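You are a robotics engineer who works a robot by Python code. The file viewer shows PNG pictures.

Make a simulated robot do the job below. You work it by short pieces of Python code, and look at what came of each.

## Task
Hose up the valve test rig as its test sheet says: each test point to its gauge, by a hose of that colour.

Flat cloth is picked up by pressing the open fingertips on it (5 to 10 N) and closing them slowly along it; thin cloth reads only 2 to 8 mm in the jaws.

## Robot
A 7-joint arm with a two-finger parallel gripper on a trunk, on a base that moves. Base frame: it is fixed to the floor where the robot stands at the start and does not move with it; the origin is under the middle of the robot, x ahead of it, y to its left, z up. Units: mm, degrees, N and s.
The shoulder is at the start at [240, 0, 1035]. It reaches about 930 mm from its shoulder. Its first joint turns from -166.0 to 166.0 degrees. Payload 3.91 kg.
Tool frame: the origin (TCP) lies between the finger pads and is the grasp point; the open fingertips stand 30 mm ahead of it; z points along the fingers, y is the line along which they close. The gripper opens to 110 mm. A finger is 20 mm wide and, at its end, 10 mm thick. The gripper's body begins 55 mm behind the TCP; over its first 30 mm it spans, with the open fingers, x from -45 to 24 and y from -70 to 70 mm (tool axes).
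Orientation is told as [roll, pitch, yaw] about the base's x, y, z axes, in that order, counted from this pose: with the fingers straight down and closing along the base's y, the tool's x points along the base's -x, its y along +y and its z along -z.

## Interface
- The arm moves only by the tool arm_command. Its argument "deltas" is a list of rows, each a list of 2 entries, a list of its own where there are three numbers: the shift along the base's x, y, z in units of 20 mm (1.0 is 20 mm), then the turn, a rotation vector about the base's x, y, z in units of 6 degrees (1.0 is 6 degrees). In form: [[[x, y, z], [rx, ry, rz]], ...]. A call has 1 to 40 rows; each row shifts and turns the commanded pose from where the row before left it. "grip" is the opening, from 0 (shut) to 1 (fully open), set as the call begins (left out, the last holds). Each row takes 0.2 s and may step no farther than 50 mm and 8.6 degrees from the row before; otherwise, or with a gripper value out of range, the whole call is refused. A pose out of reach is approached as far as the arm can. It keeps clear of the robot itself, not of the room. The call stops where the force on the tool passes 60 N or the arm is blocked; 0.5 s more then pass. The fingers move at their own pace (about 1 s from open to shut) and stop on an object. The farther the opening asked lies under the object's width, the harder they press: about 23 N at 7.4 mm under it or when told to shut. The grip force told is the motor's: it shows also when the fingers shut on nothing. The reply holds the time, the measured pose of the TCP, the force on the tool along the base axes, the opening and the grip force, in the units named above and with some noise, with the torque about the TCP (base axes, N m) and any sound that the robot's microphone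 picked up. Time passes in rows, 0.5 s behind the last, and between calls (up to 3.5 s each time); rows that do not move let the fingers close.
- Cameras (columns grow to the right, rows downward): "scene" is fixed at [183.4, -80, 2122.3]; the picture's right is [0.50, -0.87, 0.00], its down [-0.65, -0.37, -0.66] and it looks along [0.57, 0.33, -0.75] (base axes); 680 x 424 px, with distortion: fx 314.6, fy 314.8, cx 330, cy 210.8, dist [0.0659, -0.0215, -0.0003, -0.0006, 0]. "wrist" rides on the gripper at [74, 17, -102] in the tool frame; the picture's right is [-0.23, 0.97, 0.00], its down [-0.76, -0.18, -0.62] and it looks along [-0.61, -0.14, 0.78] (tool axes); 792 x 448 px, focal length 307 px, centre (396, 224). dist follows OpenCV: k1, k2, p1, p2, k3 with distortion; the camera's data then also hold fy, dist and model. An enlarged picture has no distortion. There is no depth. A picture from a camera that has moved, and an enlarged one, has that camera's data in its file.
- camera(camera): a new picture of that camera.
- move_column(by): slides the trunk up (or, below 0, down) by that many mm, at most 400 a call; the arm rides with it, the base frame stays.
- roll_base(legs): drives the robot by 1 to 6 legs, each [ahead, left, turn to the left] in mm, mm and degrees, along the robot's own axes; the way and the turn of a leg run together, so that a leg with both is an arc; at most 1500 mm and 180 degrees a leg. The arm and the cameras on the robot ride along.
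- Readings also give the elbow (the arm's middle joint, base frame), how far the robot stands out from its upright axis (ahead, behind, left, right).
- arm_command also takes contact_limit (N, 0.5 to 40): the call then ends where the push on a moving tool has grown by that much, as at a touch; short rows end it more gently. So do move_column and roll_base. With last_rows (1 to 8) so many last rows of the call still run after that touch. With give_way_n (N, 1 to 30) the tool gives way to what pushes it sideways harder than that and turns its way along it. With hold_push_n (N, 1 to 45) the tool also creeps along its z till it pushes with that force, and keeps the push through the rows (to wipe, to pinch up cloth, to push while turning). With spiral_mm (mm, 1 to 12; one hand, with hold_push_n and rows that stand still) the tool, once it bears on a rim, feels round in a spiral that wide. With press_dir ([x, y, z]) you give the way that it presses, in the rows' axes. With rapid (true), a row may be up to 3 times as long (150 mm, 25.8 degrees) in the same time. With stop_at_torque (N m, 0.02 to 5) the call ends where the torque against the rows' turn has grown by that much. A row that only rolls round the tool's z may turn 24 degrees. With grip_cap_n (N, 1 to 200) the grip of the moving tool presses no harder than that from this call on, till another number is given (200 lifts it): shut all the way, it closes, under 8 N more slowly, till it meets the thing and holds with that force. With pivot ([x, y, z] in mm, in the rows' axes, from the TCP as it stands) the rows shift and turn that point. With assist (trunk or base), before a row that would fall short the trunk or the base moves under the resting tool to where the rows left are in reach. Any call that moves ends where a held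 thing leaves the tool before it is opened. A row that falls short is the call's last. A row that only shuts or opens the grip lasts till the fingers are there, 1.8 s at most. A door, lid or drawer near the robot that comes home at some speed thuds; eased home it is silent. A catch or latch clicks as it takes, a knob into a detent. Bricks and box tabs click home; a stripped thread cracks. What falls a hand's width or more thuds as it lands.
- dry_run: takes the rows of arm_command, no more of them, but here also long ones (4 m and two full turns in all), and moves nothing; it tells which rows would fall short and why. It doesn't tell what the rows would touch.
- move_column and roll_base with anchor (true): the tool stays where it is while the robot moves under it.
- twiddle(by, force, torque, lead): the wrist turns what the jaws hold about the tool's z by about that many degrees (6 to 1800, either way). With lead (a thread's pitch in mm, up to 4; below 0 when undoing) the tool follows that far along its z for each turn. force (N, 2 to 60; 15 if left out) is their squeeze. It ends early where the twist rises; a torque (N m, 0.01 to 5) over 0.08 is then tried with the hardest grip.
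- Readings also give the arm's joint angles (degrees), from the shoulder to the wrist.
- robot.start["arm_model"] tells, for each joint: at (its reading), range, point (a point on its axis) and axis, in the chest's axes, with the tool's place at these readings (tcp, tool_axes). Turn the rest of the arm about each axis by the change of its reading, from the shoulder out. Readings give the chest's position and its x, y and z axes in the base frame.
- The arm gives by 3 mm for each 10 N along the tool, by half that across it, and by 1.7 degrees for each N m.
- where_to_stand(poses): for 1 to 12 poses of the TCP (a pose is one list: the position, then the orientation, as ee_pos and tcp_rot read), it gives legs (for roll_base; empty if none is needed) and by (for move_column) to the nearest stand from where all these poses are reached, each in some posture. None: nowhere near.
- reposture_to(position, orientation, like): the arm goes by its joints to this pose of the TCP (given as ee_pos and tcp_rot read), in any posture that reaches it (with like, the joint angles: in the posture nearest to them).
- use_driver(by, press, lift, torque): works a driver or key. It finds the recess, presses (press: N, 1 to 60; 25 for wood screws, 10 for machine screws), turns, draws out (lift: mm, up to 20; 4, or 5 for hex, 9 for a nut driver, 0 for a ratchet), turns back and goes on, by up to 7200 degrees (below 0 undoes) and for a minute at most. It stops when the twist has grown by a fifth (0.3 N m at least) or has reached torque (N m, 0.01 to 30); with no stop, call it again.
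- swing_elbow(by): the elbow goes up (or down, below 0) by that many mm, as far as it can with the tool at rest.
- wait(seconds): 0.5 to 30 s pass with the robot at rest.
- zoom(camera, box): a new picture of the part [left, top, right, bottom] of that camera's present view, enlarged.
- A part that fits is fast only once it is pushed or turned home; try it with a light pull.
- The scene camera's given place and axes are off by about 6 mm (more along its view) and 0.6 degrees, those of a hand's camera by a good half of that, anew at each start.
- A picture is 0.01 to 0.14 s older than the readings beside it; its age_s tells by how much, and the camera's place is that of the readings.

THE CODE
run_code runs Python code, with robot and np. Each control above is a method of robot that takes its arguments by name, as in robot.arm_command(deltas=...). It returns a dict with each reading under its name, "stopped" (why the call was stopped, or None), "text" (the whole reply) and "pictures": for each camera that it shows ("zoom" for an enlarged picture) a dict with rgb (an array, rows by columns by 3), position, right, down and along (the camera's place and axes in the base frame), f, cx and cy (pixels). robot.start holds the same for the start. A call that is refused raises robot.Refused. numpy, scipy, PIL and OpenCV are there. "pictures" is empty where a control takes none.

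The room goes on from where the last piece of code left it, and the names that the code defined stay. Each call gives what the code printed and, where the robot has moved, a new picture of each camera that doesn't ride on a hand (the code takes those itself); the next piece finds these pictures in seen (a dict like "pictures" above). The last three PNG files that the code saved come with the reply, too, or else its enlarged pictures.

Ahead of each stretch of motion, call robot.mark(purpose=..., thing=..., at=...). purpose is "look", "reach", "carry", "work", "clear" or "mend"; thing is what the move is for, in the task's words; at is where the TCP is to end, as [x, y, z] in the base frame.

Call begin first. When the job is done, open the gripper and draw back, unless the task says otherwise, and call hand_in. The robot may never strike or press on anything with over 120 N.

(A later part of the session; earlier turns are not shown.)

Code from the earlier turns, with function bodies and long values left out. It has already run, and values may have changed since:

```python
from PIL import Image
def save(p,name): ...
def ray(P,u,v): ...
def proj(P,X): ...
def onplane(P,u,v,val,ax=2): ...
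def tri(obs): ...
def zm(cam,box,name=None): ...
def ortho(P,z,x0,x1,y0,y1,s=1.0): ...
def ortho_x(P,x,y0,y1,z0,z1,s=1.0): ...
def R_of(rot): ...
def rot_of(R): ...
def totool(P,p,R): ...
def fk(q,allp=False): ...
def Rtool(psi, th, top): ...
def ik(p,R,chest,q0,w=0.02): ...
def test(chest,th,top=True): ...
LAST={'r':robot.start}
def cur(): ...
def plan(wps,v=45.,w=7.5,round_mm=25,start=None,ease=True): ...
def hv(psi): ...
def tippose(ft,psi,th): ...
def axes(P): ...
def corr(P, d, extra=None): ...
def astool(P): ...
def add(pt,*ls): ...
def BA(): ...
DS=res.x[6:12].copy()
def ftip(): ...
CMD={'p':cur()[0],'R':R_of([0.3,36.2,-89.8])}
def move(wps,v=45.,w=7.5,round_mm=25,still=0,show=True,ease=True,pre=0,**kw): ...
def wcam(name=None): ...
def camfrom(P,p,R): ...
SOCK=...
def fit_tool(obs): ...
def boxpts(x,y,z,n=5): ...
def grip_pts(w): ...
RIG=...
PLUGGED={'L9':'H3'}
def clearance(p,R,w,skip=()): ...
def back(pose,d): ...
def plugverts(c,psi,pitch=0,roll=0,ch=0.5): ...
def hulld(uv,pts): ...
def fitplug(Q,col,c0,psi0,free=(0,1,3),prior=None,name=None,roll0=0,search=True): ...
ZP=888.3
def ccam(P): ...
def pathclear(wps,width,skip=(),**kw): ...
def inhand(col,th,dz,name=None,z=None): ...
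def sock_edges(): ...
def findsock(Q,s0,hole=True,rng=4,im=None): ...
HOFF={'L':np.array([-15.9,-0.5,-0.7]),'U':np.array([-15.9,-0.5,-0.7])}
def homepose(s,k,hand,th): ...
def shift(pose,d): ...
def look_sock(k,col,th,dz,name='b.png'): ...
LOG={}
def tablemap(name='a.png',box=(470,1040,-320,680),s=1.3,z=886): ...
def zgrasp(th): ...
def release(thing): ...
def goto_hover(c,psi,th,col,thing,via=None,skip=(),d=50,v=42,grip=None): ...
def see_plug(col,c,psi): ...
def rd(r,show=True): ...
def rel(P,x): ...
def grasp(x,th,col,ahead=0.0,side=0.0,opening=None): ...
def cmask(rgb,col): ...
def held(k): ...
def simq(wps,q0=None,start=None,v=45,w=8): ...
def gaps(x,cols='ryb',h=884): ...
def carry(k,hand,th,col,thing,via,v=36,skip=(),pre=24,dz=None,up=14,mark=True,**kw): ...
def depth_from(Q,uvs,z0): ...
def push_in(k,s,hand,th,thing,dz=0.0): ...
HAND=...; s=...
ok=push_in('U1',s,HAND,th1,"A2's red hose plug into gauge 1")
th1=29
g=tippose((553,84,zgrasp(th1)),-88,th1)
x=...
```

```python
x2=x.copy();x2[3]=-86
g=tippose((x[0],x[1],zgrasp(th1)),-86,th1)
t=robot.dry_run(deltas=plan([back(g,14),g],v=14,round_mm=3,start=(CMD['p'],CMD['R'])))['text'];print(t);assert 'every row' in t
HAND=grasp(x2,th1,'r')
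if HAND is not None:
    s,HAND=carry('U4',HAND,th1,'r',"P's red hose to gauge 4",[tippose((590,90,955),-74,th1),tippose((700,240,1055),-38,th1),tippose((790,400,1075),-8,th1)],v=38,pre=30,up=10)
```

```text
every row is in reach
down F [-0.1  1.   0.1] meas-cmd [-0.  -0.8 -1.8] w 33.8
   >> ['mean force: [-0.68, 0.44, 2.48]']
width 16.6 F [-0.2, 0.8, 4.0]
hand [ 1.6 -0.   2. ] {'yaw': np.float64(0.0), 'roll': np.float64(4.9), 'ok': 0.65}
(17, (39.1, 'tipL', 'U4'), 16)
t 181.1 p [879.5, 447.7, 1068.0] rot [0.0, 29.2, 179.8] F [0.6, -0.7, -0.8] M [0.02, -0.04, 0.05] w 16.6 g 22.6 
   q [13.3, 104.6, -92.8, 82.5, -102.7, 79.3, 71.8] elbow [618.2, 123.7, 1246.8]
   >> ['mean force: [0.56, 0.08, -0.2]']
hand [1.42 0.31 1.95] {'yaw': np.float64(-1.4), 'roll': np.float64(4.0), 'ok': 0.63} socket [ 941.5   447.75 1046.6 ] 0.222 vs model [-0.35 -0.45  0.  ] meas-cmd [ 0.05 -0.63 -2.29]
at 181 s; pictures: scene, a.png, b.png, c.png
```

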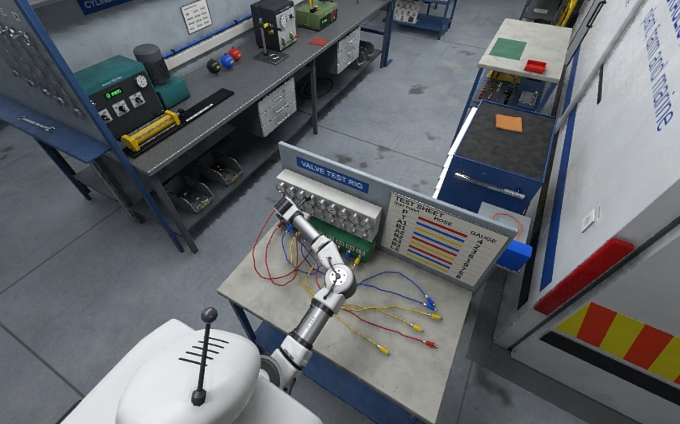

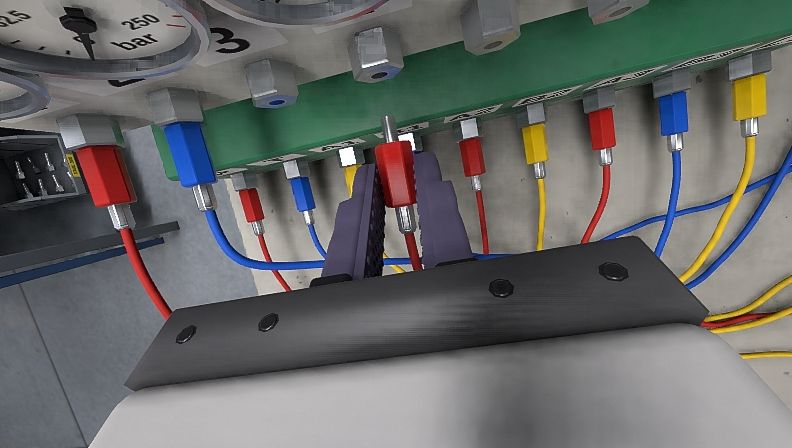

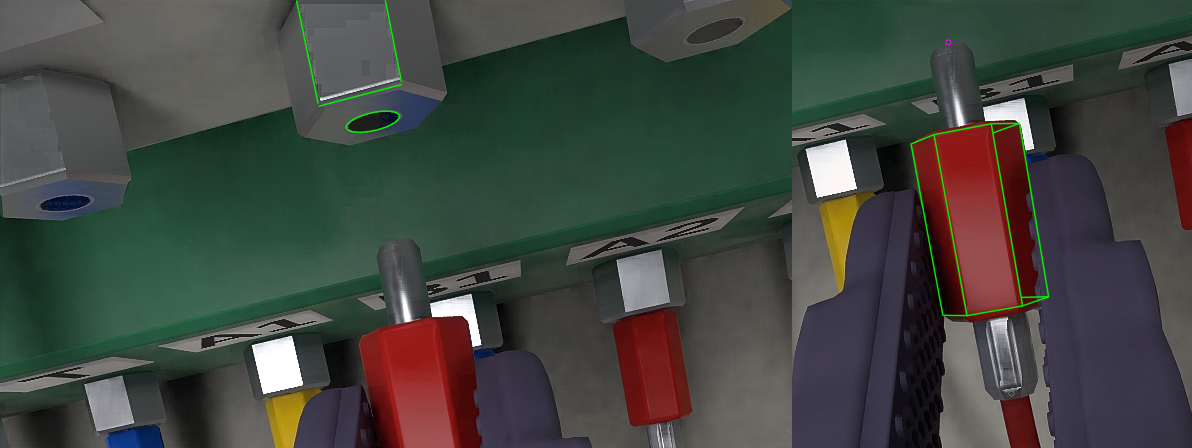

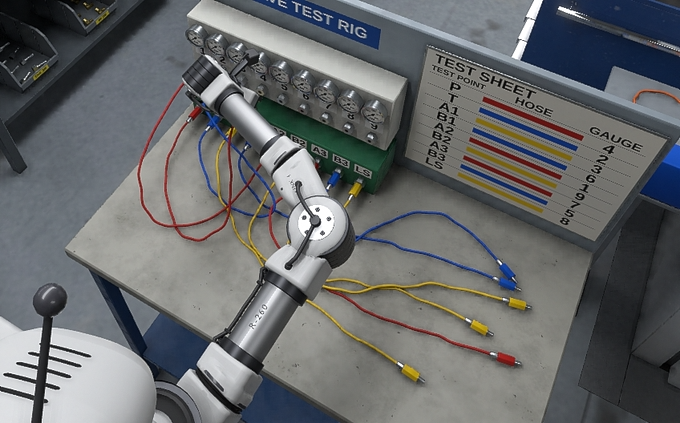

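```python
ok=push_in('U4',s,HAND-[0,0.3,0],th1,"P's red hose plug into gauge 4")
z=zm('wrist',[270,60,534,240],'c.png')
print(ok,held('U4'))
if ok and held('U4'):
    PLUGGED['U4']='H9'
    release("red hose plug in gauge 4")
    th1=32
    x=goto_hover((626,-63),-91,th1,'y',"free plug of A1's yellow hose",via=[tippose((760,230,1085),-45,th1)],skip=('plugU4',),v=46)
    tablemap('c.png',box=(540,1060,-20,700),s=1.8)
```

```text
t 183.3 p [910.3, 447.8, 1068.8] rot [0.1, 28.8, -180.0] F [-7.4, -1.6, -0.6] M [0.0, 0.02, 0.17] w 16.6 g 22.4 
   q [10.5, 103.4, -93.3, 74.3, -102.3, 78.1, 66.1] elbow [620.2, 139.6, 1236.2]
   >> ['heard: snap']
   cmd-home [3.6 0.  0. ] meas-home [ 0.4  0.1 -1.5]
t 184.1 p [910.2, 447.6, 1068.7] rot [0.0, 29.0, -180.0] F [6.7, 2.8, 1.1] M [0.01, 0.03, 0.19] w 16.6 g 23.0 
   q [10.9, 103.5, -93.3, 75.0, -102.5, 78.0, 66.5] elbow [622.7, 139.3, 1234.1]
   >> ['mean force: [5.95, 2.03, 1.19]']
   neutral 0.5
True True
   >> ['mean force: [0.76, 0.49, 0.5]']
(17, (18.6, 'tipL', 'gauges'), 0)
t 189.1 p [627.0, -20.3, 952.8] rot [0.2, 31.9, 88.8] F [-0.4, -0.2, -0.3] M [0.04, 0.01, -0.02] w 33.8 g 0.1 
   q [76.1, 103.6, -101.6, 129.9, -105.4, 98.4, 144.5] elbow [386.6, -163.4, 1233.8]
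plug [627.43 -64.62 888.3  -95.27   0.     0.  ] 0.8797169811320755
at 189 s; pictures: scene, a.png, b.png, c.png
```

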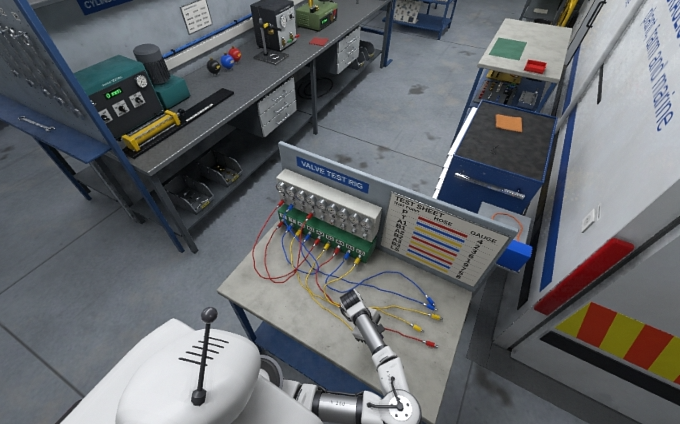

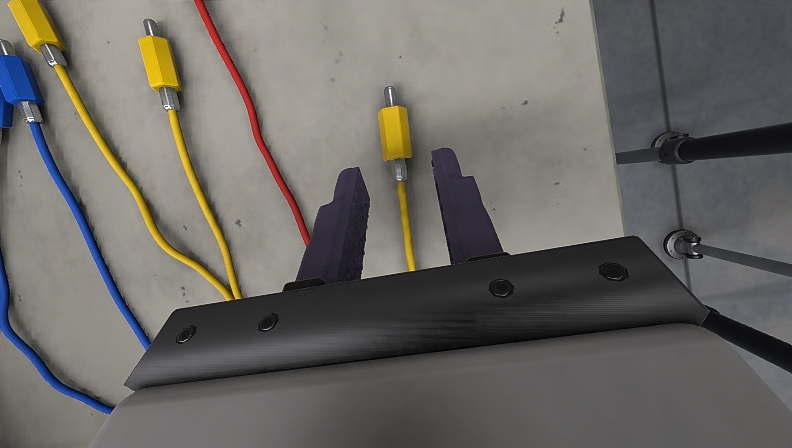

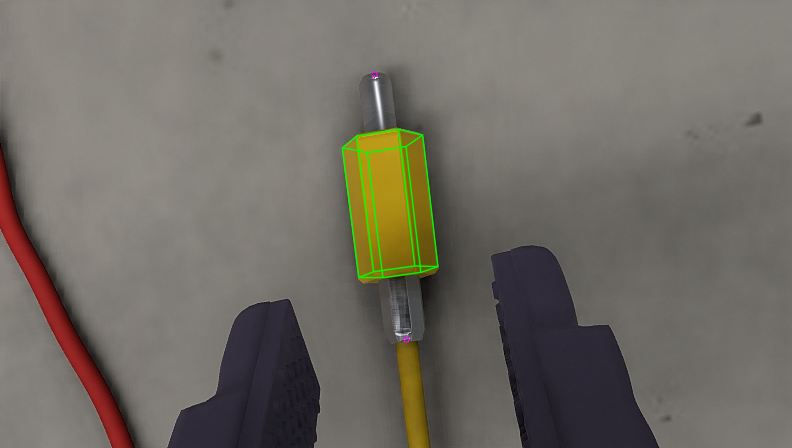

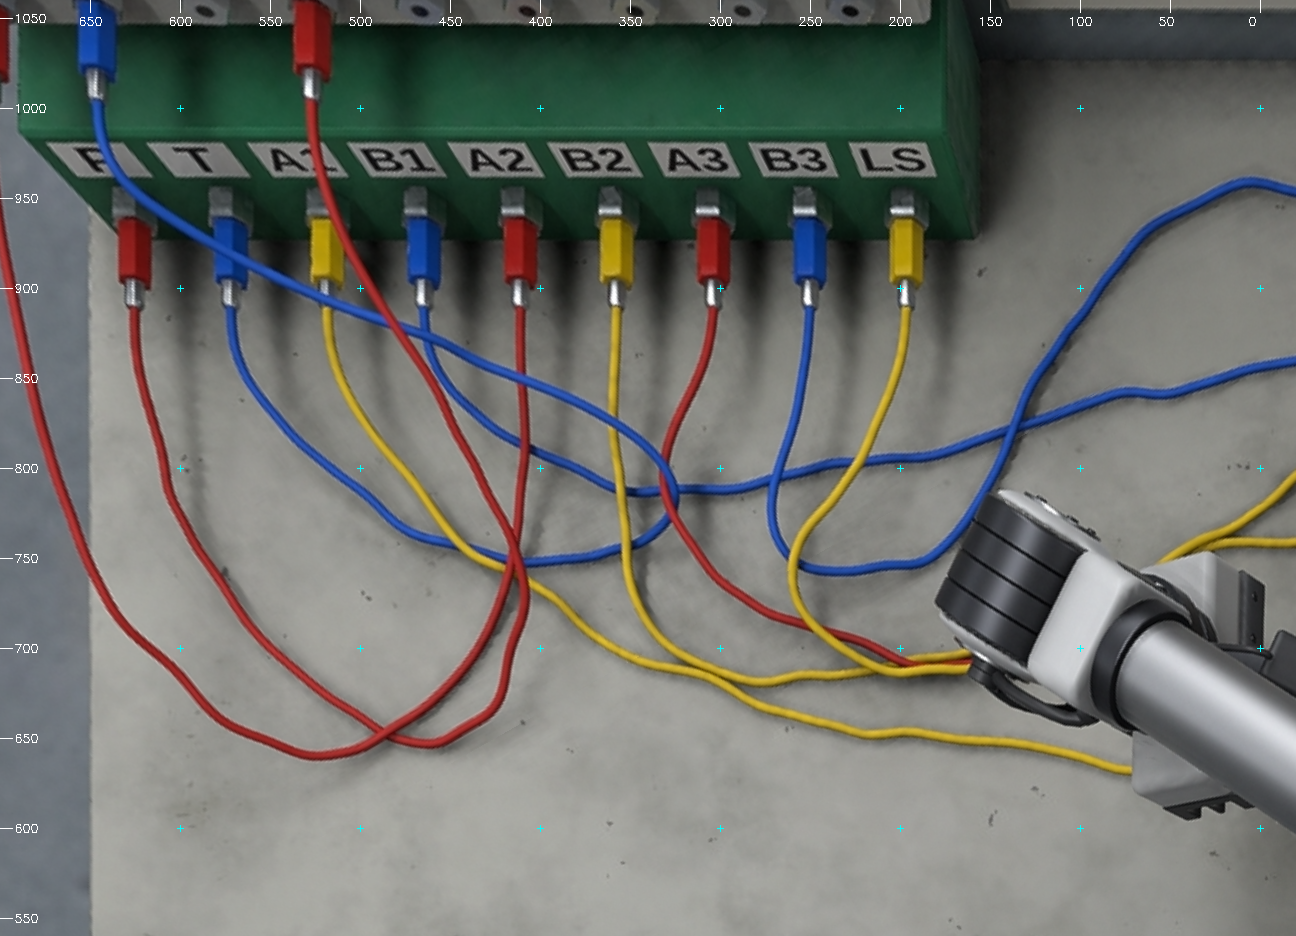

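```python
HAND=grasp(x,th1,'y')
if HAND is not None:
    s,HAND=carry('U3',HAND,th1,'y',"A1's yellow hose to gauge 3",[tippose((640,-40,960),-88,th1),tippose((680,170,1065),-58,th1),tippose((745,390,1100),-22,th1),tippose((815,492,1085),-3,th1)],v=38,pre=28,up=12)
```

```text
down F [0.8 0.1 0.4] meas-cmd [-1.8 -1.3 -2.4] w 33.8
   >> ['mean force: [0.86, 0.23, 1.96]']
width 16.4 F [1.8, 0.2, 2.9]
hand [-0.1  0.1  1.5] {'yaw': np.float64(0.2), 'roll': np.float64(2.1), 'ok': 0.63}
(22, (24.3, 'tipR', 'plugU4'), 20)
t 196.7 p [882.0, 499.4, 1068.9] rot [0.2, 32.3, 179.8] F [-0.2, 0.1, 0.6] M [0.04, 0.02, 0.03] w 16.4 g 23.0 
   q [5.6, 104.4, -94.6, 77.1, -105.9, 79.3, 74.4] elbow [621.6, 171.9, 1240.2]
   >> ['mean force: [0.58, -0.36, -0.46]']
hand [-0.2   0.14  1.5 ] {'yaw': np.float64(-0.0), 'roll': np.float64(3.8), 'ok': 0.62} socket [ 941.15  500.8  1046.6 ] 0.269 vs model [-0.45  0.6   0.  ] meas-cmd [ 0.47 -0.79 -1.04]
at 197 s; pictures: scene, a.png, b.png, c.png
```

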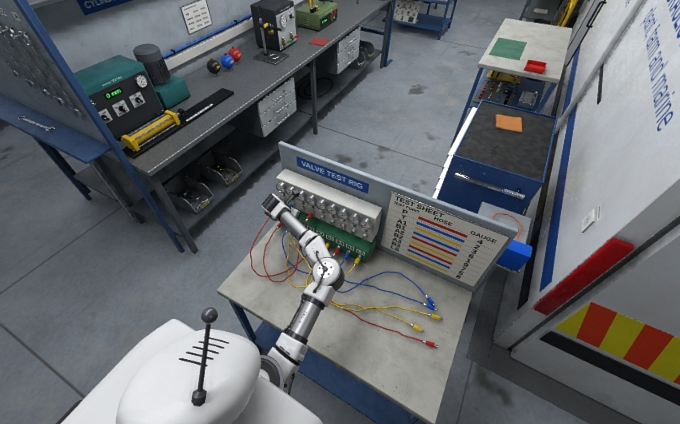

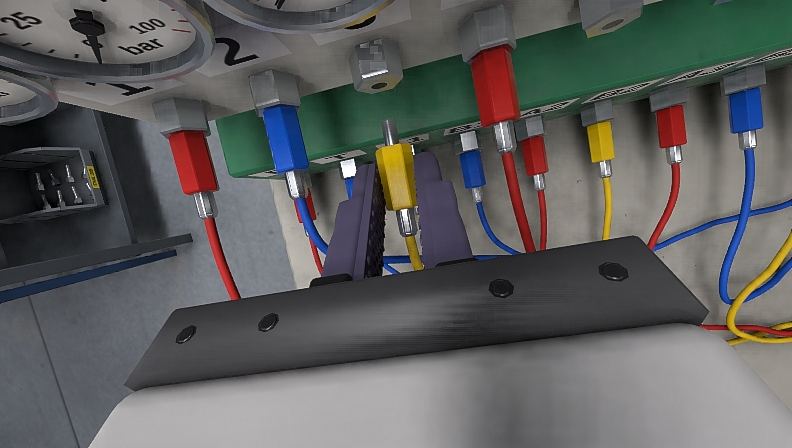

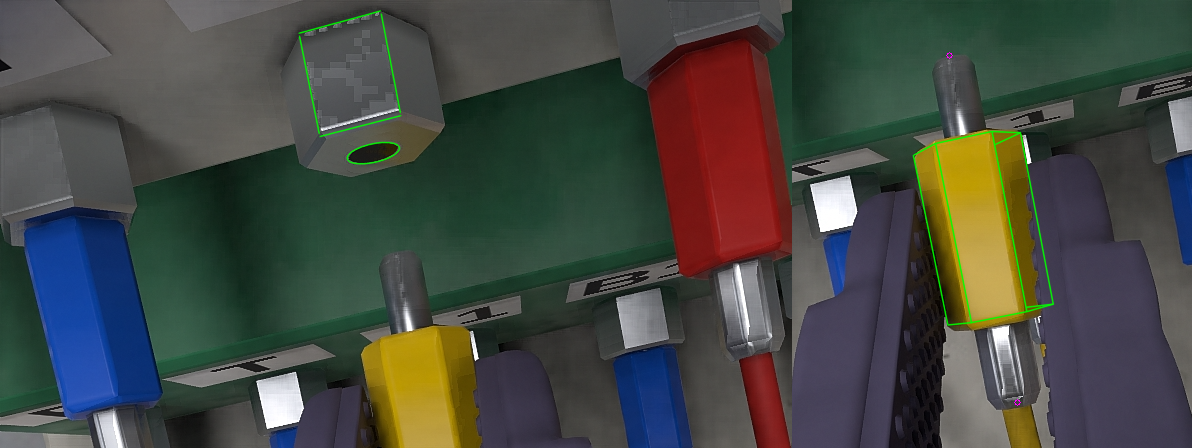

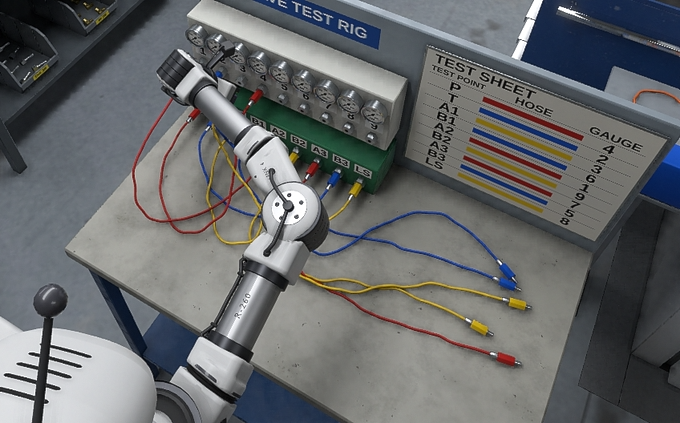

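```python
ok=push_in('U3',s,HAND,th1,"A1's yellow hose plug into gauge 3")
z=zm('wrist',[270,60,534,240],'c.png')
print(ok,held('U3'))
if ok and held('U3'): PLUGGED['U3']='H7'
tablemap('a.png',box=(620,1000,-290,300),s=2.2)
zs=zm('scene',[405,285,455,335],'b.png');Q=corr(zs,DS)
for c,psi in(((900,-150),-118),((875,-160),-89)):
    for th in (30,):
        g=tippose((*c,zgrasp(th)),psi,th);simq([tippose((800,200,1090),-45,th),back(g,50),g])
```

```text
t 199.0 p [912.2, 499.4, 1068.4] rot [0.4, 31.9, 180.0] F [-6.3, -2.7, -0.3] M [-0.05, 0.07, 0.08] w 16.4 g 22.8 
   q [3.0, 103.2, -95.0, 69.0, -105.5, 77.8, 68.8] elbow [622.0, 188.6, 1228.9]
   >> ['heard: snap']
   cmd-home [3.6 0.  0. ] meas-home [ 2.3 -1.3 -1.5]
t 199.8 p [912.0, 499.2, 1068.3] rot [0.3, 32.2, -180.0] F [6.9, 0.5, 1.4] M [-0.05, 0.06, 0.18] w 16.4 g 23.1 
   q [3.3, 103.3, -95.0, 69.8, -105.8, 77.6, 69.2] elbow [622.1, 186.2, 1232.4]
   >> ['mean force: [5.71, 0.71, 1.19]']
   neutral 1.0
True True
[ 43. 110. -83. 108. -97. 101. 108.] 0.0 elbow [ 541.  -33. 1279.]
[  23.   90. -103.   16. -106.   97.  109.] 0.1 elbow [ 615.   60. 1146.]
[  28.   88. -104.   22. -106.   94.  112.] 0.0 elbow [ 604.   32. 1129.]
[ 43. 110. -83. 108. -97. 101. 108.] 0.0 elbow [ 541.  -33. 1279.]
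[  51.   97. -103.   70. -108.   89.  108.] 0.0 elbow [ 522.  -87. 1188.]
[  52.   93. -104.   66. -111.   86.  107.] 0.0 elbow [ 521.  -90. 1160.]
at 200 s; pictures: scene, c.png, a.png, b.png
```

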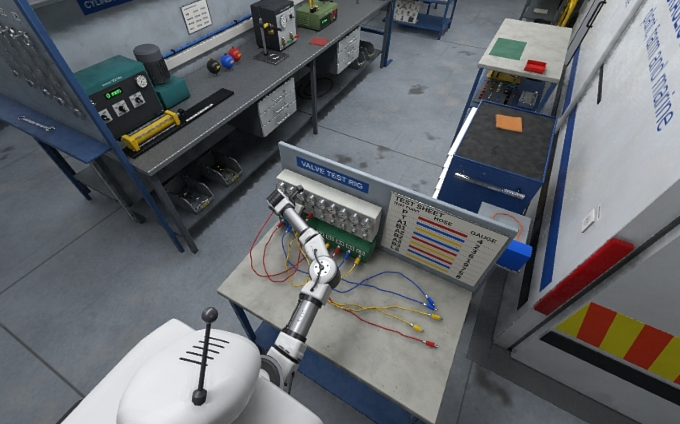

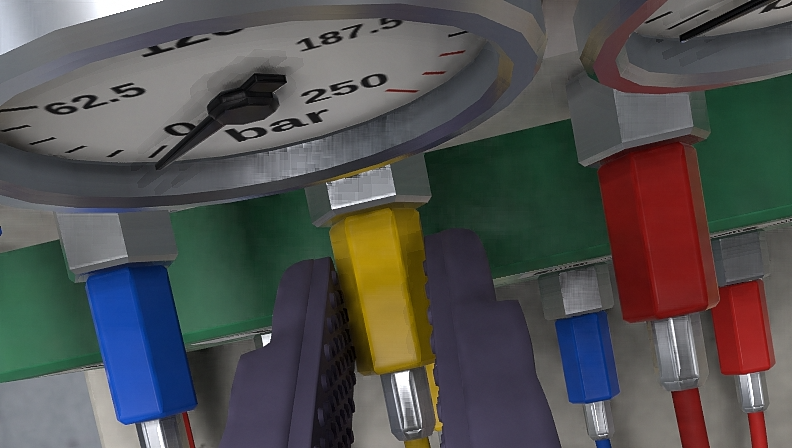

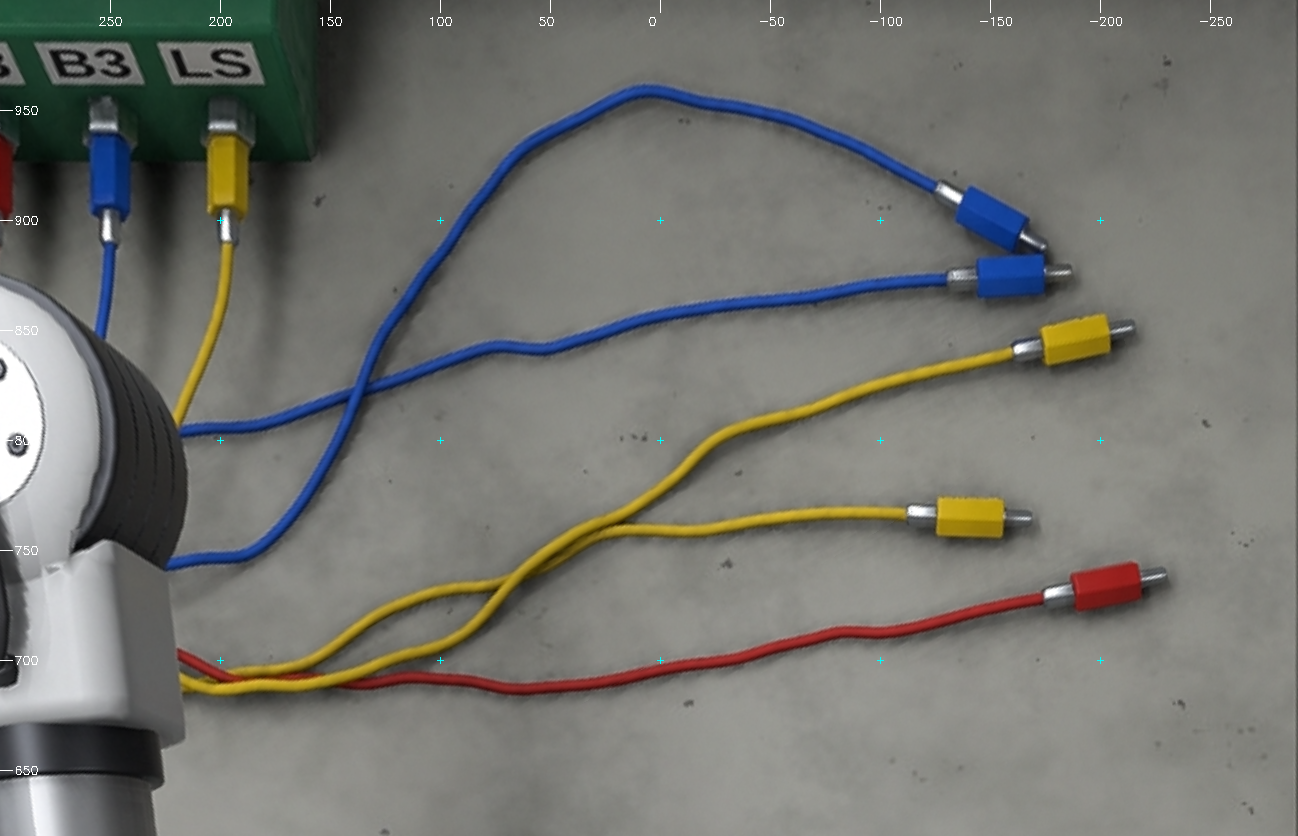

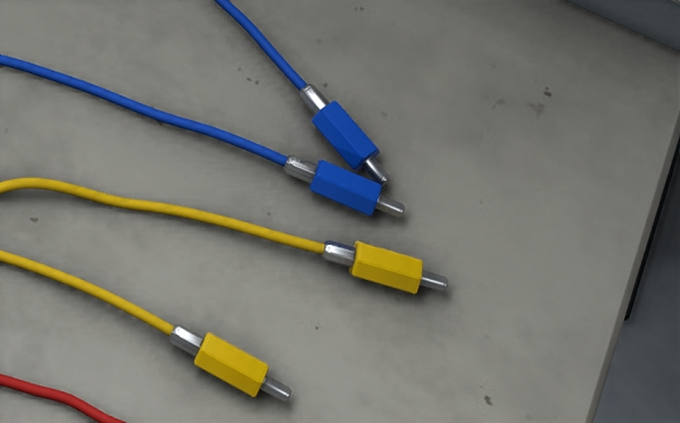

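```python
RIG['panel']=((1024,1060),(-300,650),(880,1290))
_gp=grip_pts
def grip_pts(w):
    p=_gp(w);rs=np.random.RandomState(0).randn(200,3);p['wrist']=rs/np.linalg.norm(rs,axis=1)[:,None]*72+[0,0,-205];return p
th1=30
release("yellow hose plug in gauge 3")
x=goto_hover((901,-152),-107,th1,'b',"free plug of B3's blue hose",via=[tippose((810,330,1115),-25,th1),tippose((840,50,1050),-72,th1)],skip=('plugU3',),v=46)
z=zm('wrist',[300,60,500,190],'c.png')
```

```text
>> ['mean force: [1.34, 0.45, 0.18]']
(19, (9.4, 'wrist', 'panel'), 18)
t 205.3 p [912.8, -113.9, 951.9] rot [0.0, 30.2, 72.8] F [0.7, 0.2, -0.2] M [-0.02, 0.02, 0.0] w 33.6 g 0.0 
   q [35.3, 93.0, -103.8, 41.0, -105.5, 95.0, 112.2] elbow [584.1, -10.6, 1163.8]
plug [ 901.18 -153.16  888.3  -118.69    0.      0.  ] 0.7358078602620087
at 205 s; pictures: scene, a.png, b.png, c.png
```

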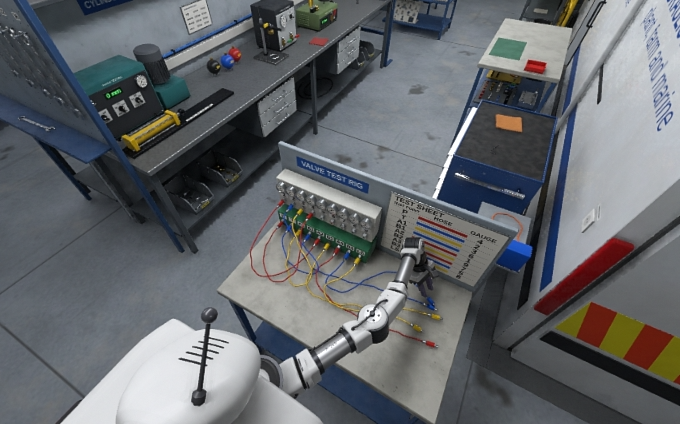

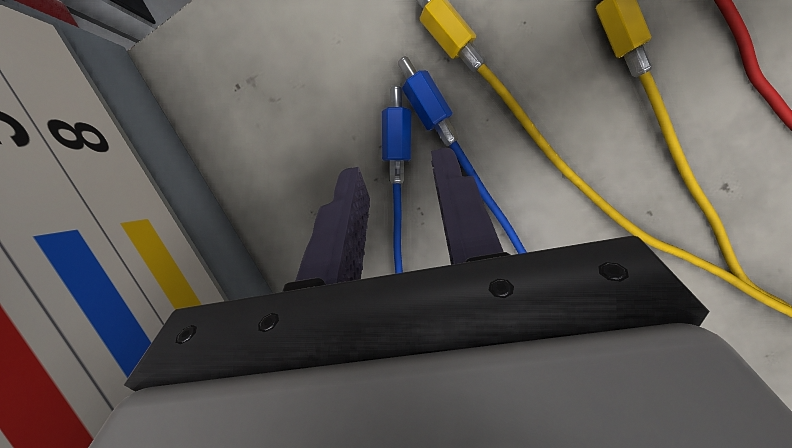

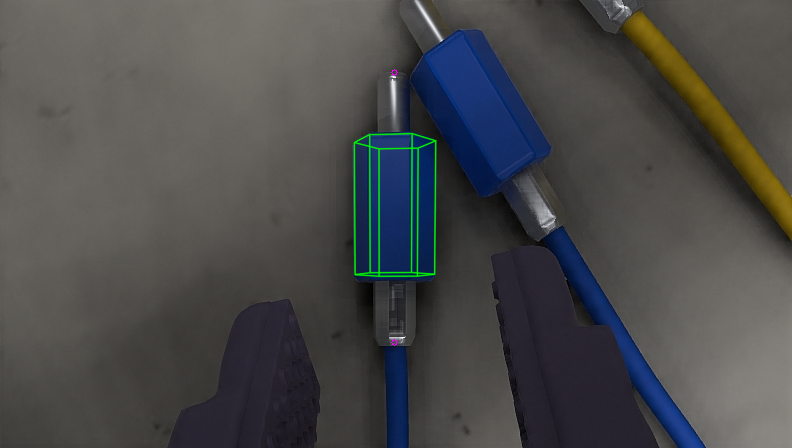

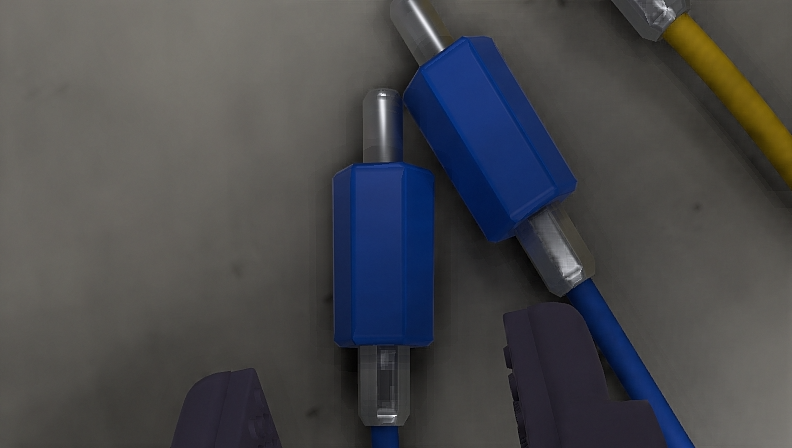

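```python
Q=ccam(z);x1,_=fitplug(Q,'b',(901,-153,ZP),-118);x2,_=fitplug(Q,'b',(875,-161,ZP),-88);print(x1,x2)
psi=-108;c=np.array([x1[0],x1[1],zgrasp(th1)])
V,_=plugverts(x2[:3],x2[3]);V1,_=plugverts(x1[:3],x1[3])
for nm,VV in(('H2',V),('H1',V1)):
    D=VV[[6,9,12,15]]-c;print(nm,np.stack([D@hv(psi),D@hv(psi+90)],1).round(1).tolist())
g0=tippose(c-18*hv(psi)+2.5*hv(psi+90)+[0,0,0.6],psi,th1);g1=tippose(c-2.5*hv(psi)+2.5*hv(psi+90),psi,th1)
wps=[shift(g0,(0,0,12)),g0,g1]
print(pathclear(wps,26,v=9,round_mm=2))
r=move(wps,v=9,round_mm=2,grip=26/110)
W=wcam('a.png');z=zm('wrist',[300,80,500,230],'b.png')
if np.linalg.norm(r['force'])<3:
    r=move([],still=2,grip=0)
    HAND,info,_=inhand('b',th1,ZP-zgrasp(th1),'c.png');print(HAND,info)
```

```text
[ 901.2 -153.1  888.3 -118.8    0.     0. ] [ 875.7 -161.7  888.3  -85.6    0.     0. ]
H2 [[-0.5, -18.8], [6.3, -35.3], [25.7, -8.0], [32.5, -24.5]]
H1 [[-12.3, 11.5], [-15.6, -6.1], [15.6, 6.1], [12.3, -11.5]]
(9, (6.7, 'wrist', 'panel'), 4)
t 207.4 p [908.9, -137.1, 911.3] rot [0.1, 30.1, 71.8] F [1.8, 2.6, 3.0] M [0.08, -0.17, 0.08] w 25.9 g 0.7 
   q [34.9, 89.2, -105.0, 35.9, -106.5, 90.9, 110.6] elbow [585.7, -5.3, 1139.3]
at 207 s; pictures: scene, a.png, b.png
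```

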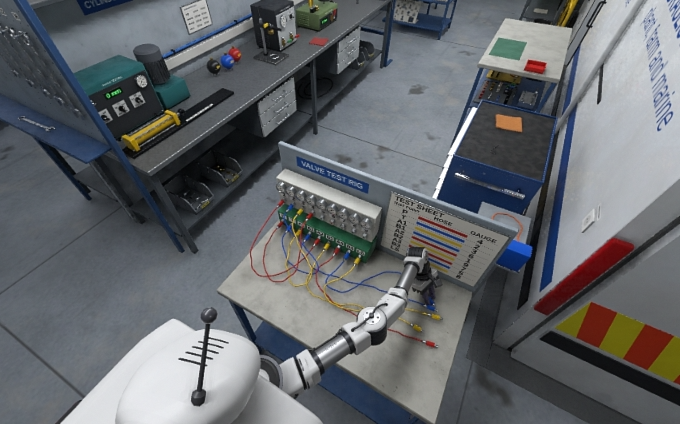

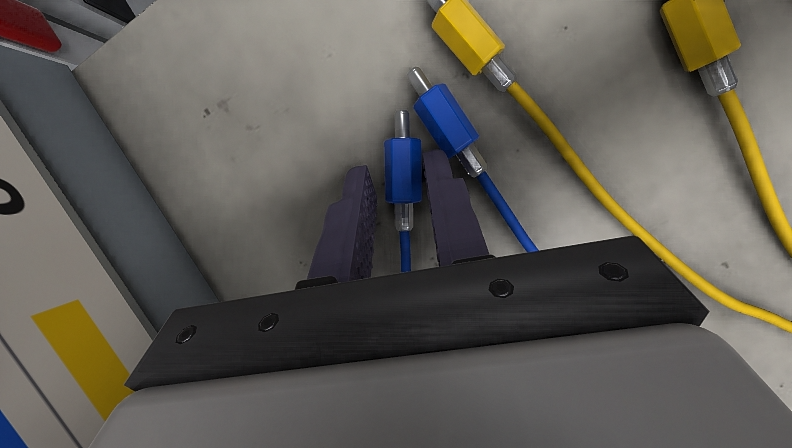

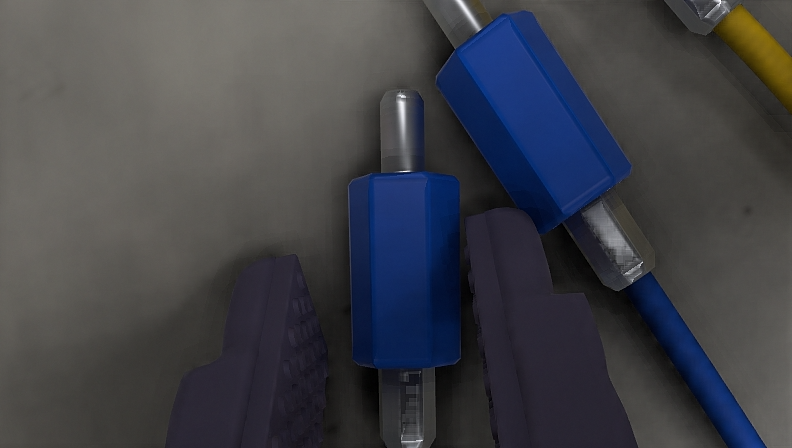

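```python
r=move([],still=3,grip=0)
HAND,info,_=inhand('b',th1,ZP-zgrasp(th1),'c.png');print(HAND,info)
```

```text
t 208.5 p [908.5, -137.6, 911.3] rot [0.0, 30.2, 71.7] F [-0.3, 0.5, 2.5] M [-0.02, 0.03, 0.0] w 16.8 g 22.7 
   q [34.9, 89.2, -105.0, 36.0, -106.5, 90.9, 110.7] elbow [585.7, -5.3, 1139.3]
   >> ['mean force: [0.4, 0.86, 2.48]']
[ 2.9 -0.2  1.8] {'yaw': np.float64(-1.0), 'roll': np.float64(1.4), 'ok': 0.66}
at 209 s; pictures: scene, c.png
```

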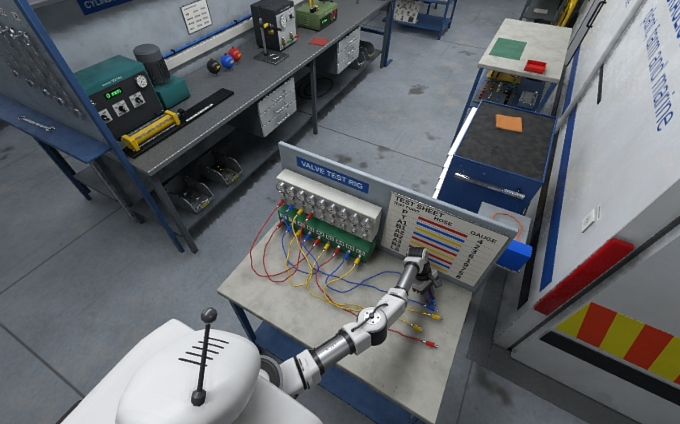

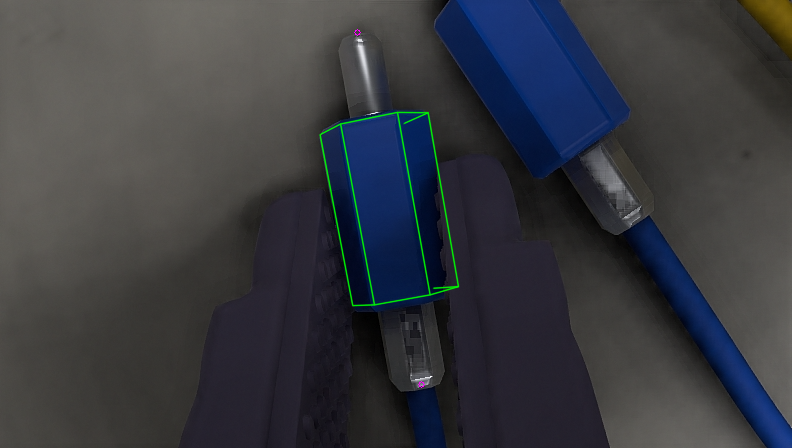

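```python
s,HAND=carry('U5',HAND,th1,'b',"B3's blue hose to gauge 5",[tippose((885,-145,965),-98,th1),tippose((820,10,1085),-62,th1),tippose((785,240,1105),-22,th1),tippose((822,385,1080),-3,th1)],v=38,pre=30,up=12,dz=1.3)
```

```text
(22, (18.4, 'wrist', 'panel'), 0)
t 213.4 p [878.8, 395.9, 1066.2] rot [0.2, 29.9, 180.0] F [0.7, -0.8, -0.6] M [-0.04, -0.02, -0.01] w 16.7 g 23.1 
   q [21.4, 102.5, -89.2, 89.5, -105.6, 80.3, 70.5] elbow [608.7, 75.3, 1231.4]
   >> ['mean force: [0.39, -0.21, -0.38]']
hand [3.04 0.25 1.3 ] {'yaw': np.float64(-2.0), 'roll': np.float64(3.3), 'ok': 0.67} socket [ 942.65  396.05 1046.6 ] 0.222 vs model [ 0.55 -0.15  0.  ] meas-cmd [ 0.95 -0.6  -3.98]
at 213 s; pictures: scene, a.png, b.png, c.png
```

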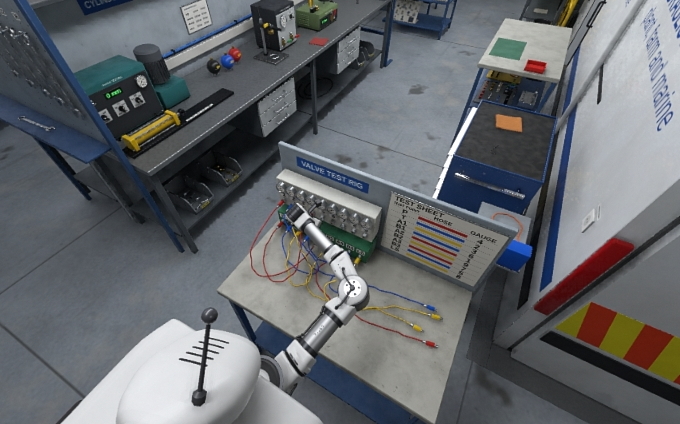

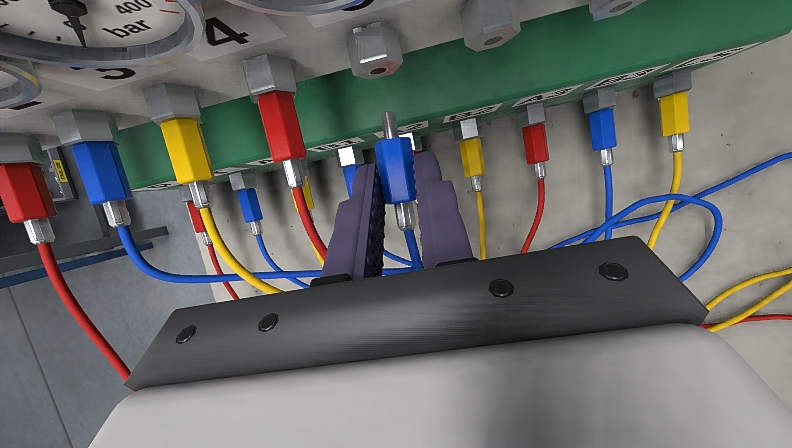

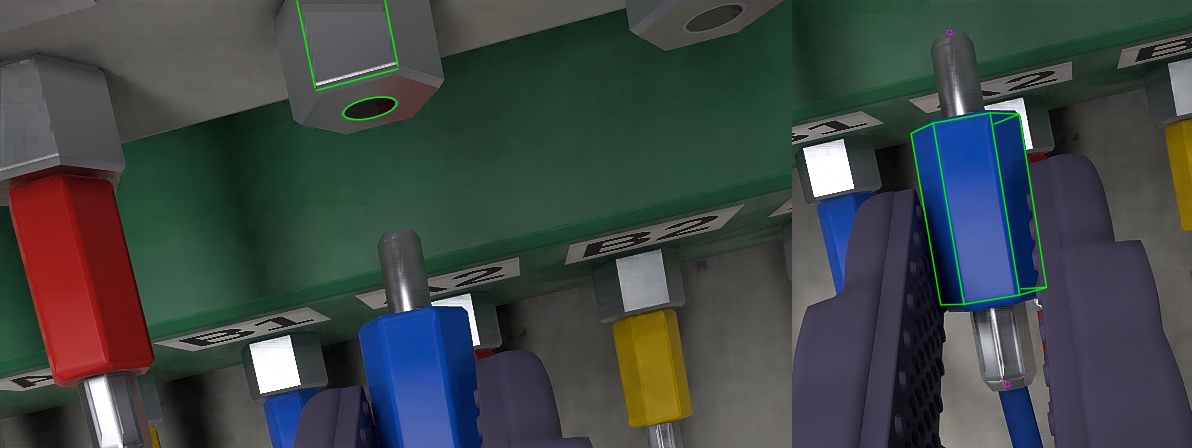

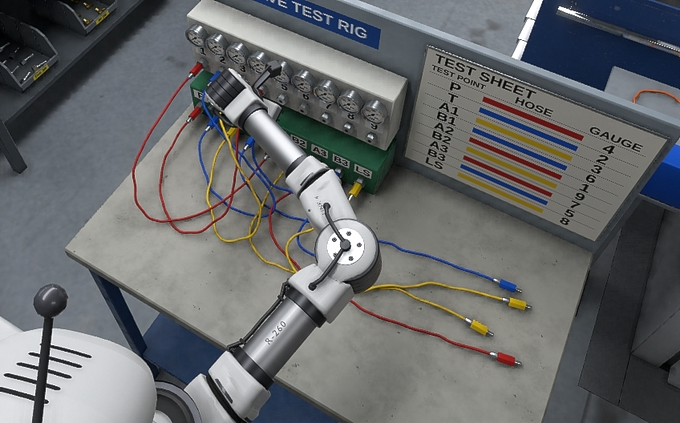

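```python
def port_height(keys):
    z=zm('wrist',[330,0,660,150]);Q=ccam(z);im=z['rgb'].copy()
    P=[findsock(Q,SOCK[k],im=im)[0] for k in keys];Image.fromarray(im).save('a.png')
    sp=np.linalg.norm(P[0]-P[-1])/(len(P)-1)
    print(P,sp,'port z in commanded frame',Q['position'][2]-(Q['position'][2]-1046.6)*52/sp)
port_height(['U5','U6']);port_height(['U5','U6','U7'])
print(LAST['r']['chest position'])
```

```text
[array([ 942.7,  396.1, 1046.6]), array([ 942.9,  343.3, 1046.6])] 52.80021306775187 port z in commanded frame 1048.8971461999683
[array([ 942.7,  396.1, 1046.6]), array([ 942.8,  343.3, 1046.6]), array([ 943. ,  290.5, 1046.6])] 52.8252129669157 port z in commanded frame 1048.9677915109282
[170.9, 170.4, 1153.6]
at 213 s; pictures: a.png
```

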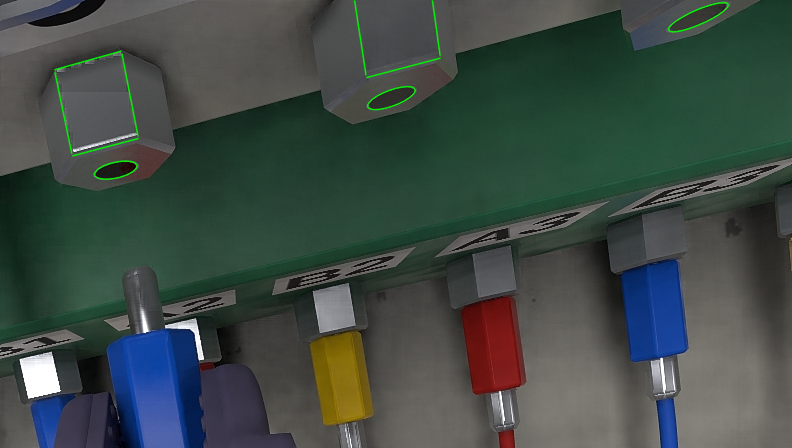

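```python
ok=push_in('U5',s-[0.4,0,0],HAND-[0,0.5,0],th1,"B3's blue hose plug into gauge 5",dz=1.8)
z=zm('wrist',[270,60,534,240],'c.png')
print(ok,held('U5'))
if ok and held('U5'):
    PLUGGED['U5']='H1'
    release("blue hose plug in gauge 5")
    th1=32
    x=goto_hover((874,-161),-87,th1,'b',"free plug of B1's blue hose",via=[tippose((800,230,1110),-30,th1),tippose((835,0,1030),-68,th1)],skip=('plugU5',),v=46)
    gaps(x)
    tablemap('c.png',box=(540,1060,-20,700),s=1.8)
```

```text
t 215.5 p [899.4, 396.3, 1070.5] rot [0.1, 29.4, 179.6] F [-0.3, -0.1, -0.4] M [0.02, 0.04, 0.03] w 17.1 g 23.3 
   q [19.7, 102.2, -89.4, 84.2, -104.9, 79.8, 67.1] elbow [612.3, 85.7, 1231.1]
   >> ["stopped in row 8: the force on the tool changed by as much as was asked; the commanded pose now lies on the row's line, as far along as the tool got"]
   cmd-home [-9.1 -0.   0. ] meas-home [-9.2 -0.  -2. ]
NO SNAP
False False
at 216 s; pictures: scene, c.png
```

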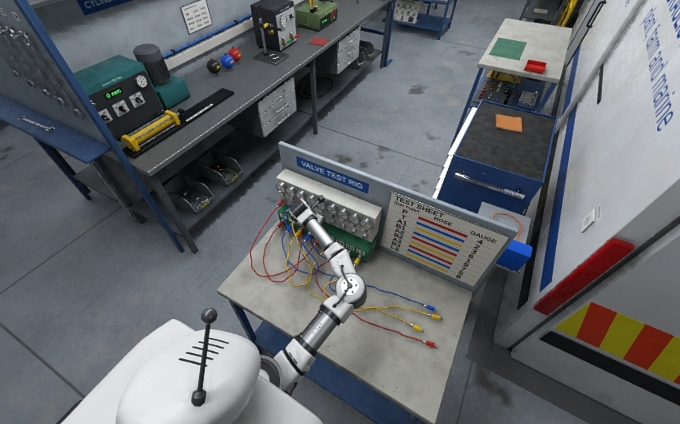

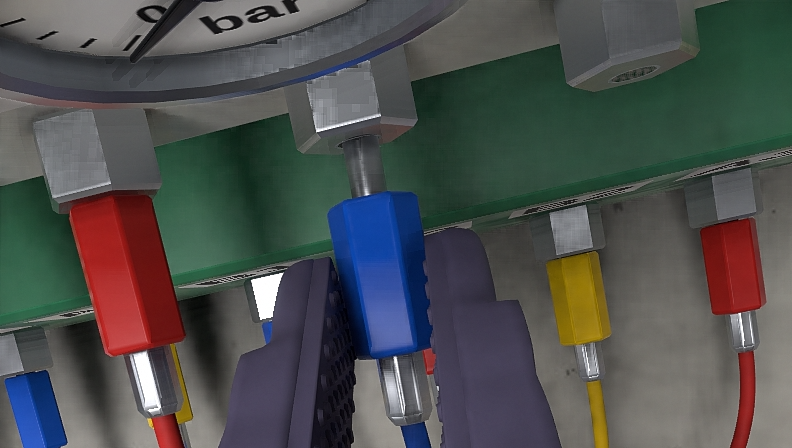

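```python
za_=zm('wrist',[340,80,472,155]);zb_=zm('wrist',[340,165,472,240])
def bright(im,g=0.7): return np.clip((im/255.)**g*280,0,255).astype(np.uint8)
zc_=zm('wrist',[335,130,467,205])
Image.fromarray(bright(np.vstack([za_['rgb'],zb_['rgb']]))).save('a.png')
c,info,_=inhand('b',th1,1.3,'b.png');print(c,info)
zs=zm('scene',[290,200,335,240],'c.png')
```

```text
[3.  0.  1.3] {'yaw': np.float64(-0.8), 'roll': np.float64(3.9), 'ok': 0.68}
at 216 s; pictures: a.png, b.png, c.png
```

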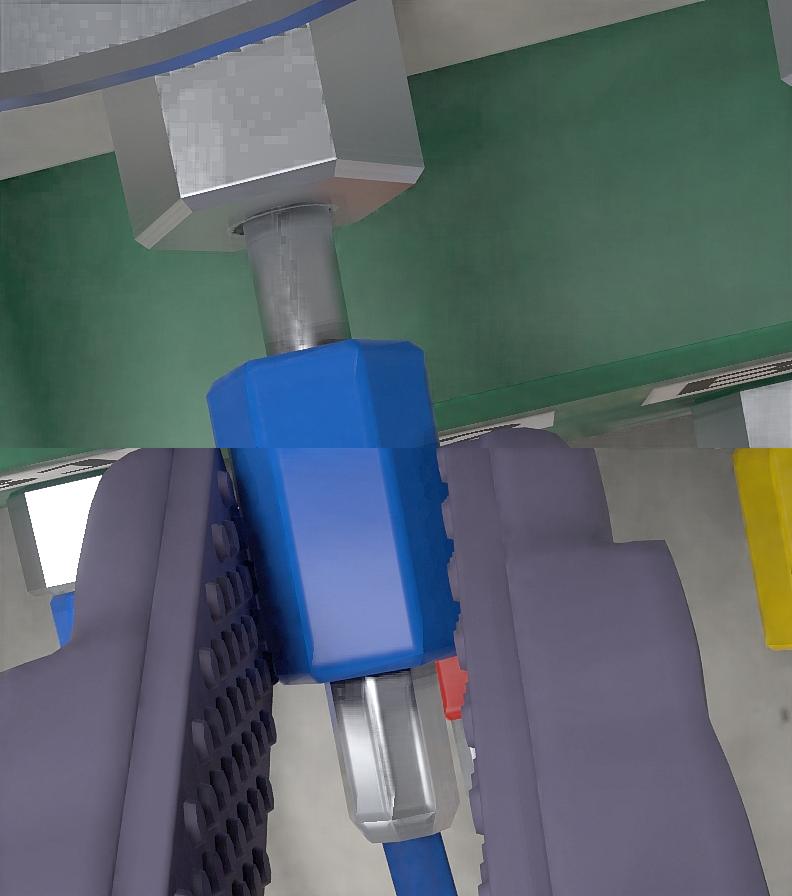

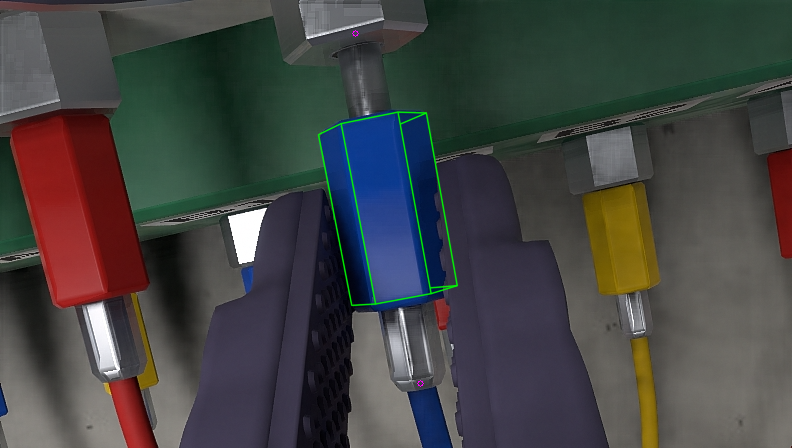

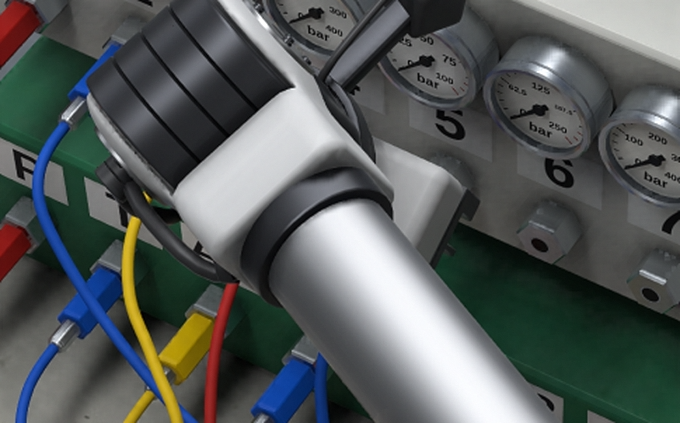

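```python
def push_on(k,hp,thing,frm=-8):
    robot.mark(purpose='work',thing=thing,at=[float(v) for v in hp[0]])
    r=move([shift(hp,(frm,0,0)),shift(hp,(3.6,0,0))],v=3,round_mm=0,ease=False,contact_limit=14)
    F=np.array(r['force']);d=CMD['p']-hp[0];print('   cmd-home',d,'meas-home',cur()[0]-hp[0])
    if 'snap' not in r['text']: print('NO SNAP');return False
    neutral=d[0]+F[0]/2.6
    robot.mark(purpose='work',thing=thing+', light pull to check',at=[float(v) for v in hp[0]])
    r=move([shift(hp,(neutral-1.7,0,0))],v=3,ease=False,still=2)
    LOG[k]=dict(neutral=neutral,F=r.get('mean force',r['force']),hp=hp);print('   neutral',round(neutral,1));return True
hp=shift(homepose(s-[0.4,0,0],'U5',HAND-[0,0.5,0],th1),(0,0.4,0.5))
ok=push_on('U5',hp,"B3's blue hose plug into gauge 5",frm=-8.5)
z=zm('wrist',[270,60,534,240],'c.png')
print(ok,held('U5'))
```

```text
t 216.9 p [908.6, 395.6, 1068.8] rot [0.5, 30.0, 180.0] F [-5.6, -2.5, -1.2] M [-0.05, 0.05, 0.09] w 17.1 g 22.8 
   q [18.7, 102.0, -89.9, 82.0, -105.5, 79.0, 65.8] elbow [614.9, 92.2, 1223.6]
   >> ['heard: snap']
   cmd-home [3.6 0.  0. ] meas-home [-0.  -1.1 -2.4]
t 218.0 p [908.4, 395.3, 1068.5] rot [0.5, 30.4, -179.7] F [6.2, -0.3, 0.8] M [-0.05, -0.08, 0.19] w 17.1 g 23.1 
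   q [19.1, 102.0, -89.9, 82.6, -105.9, 78.7, 66.0] elbow [614.8, 87.4, 1229.7]
   >> ['mean force: [5.38, -0.13, -0.21]']
   neutral 1.4
True True
at 218 s; pictures: scene, c.png
```

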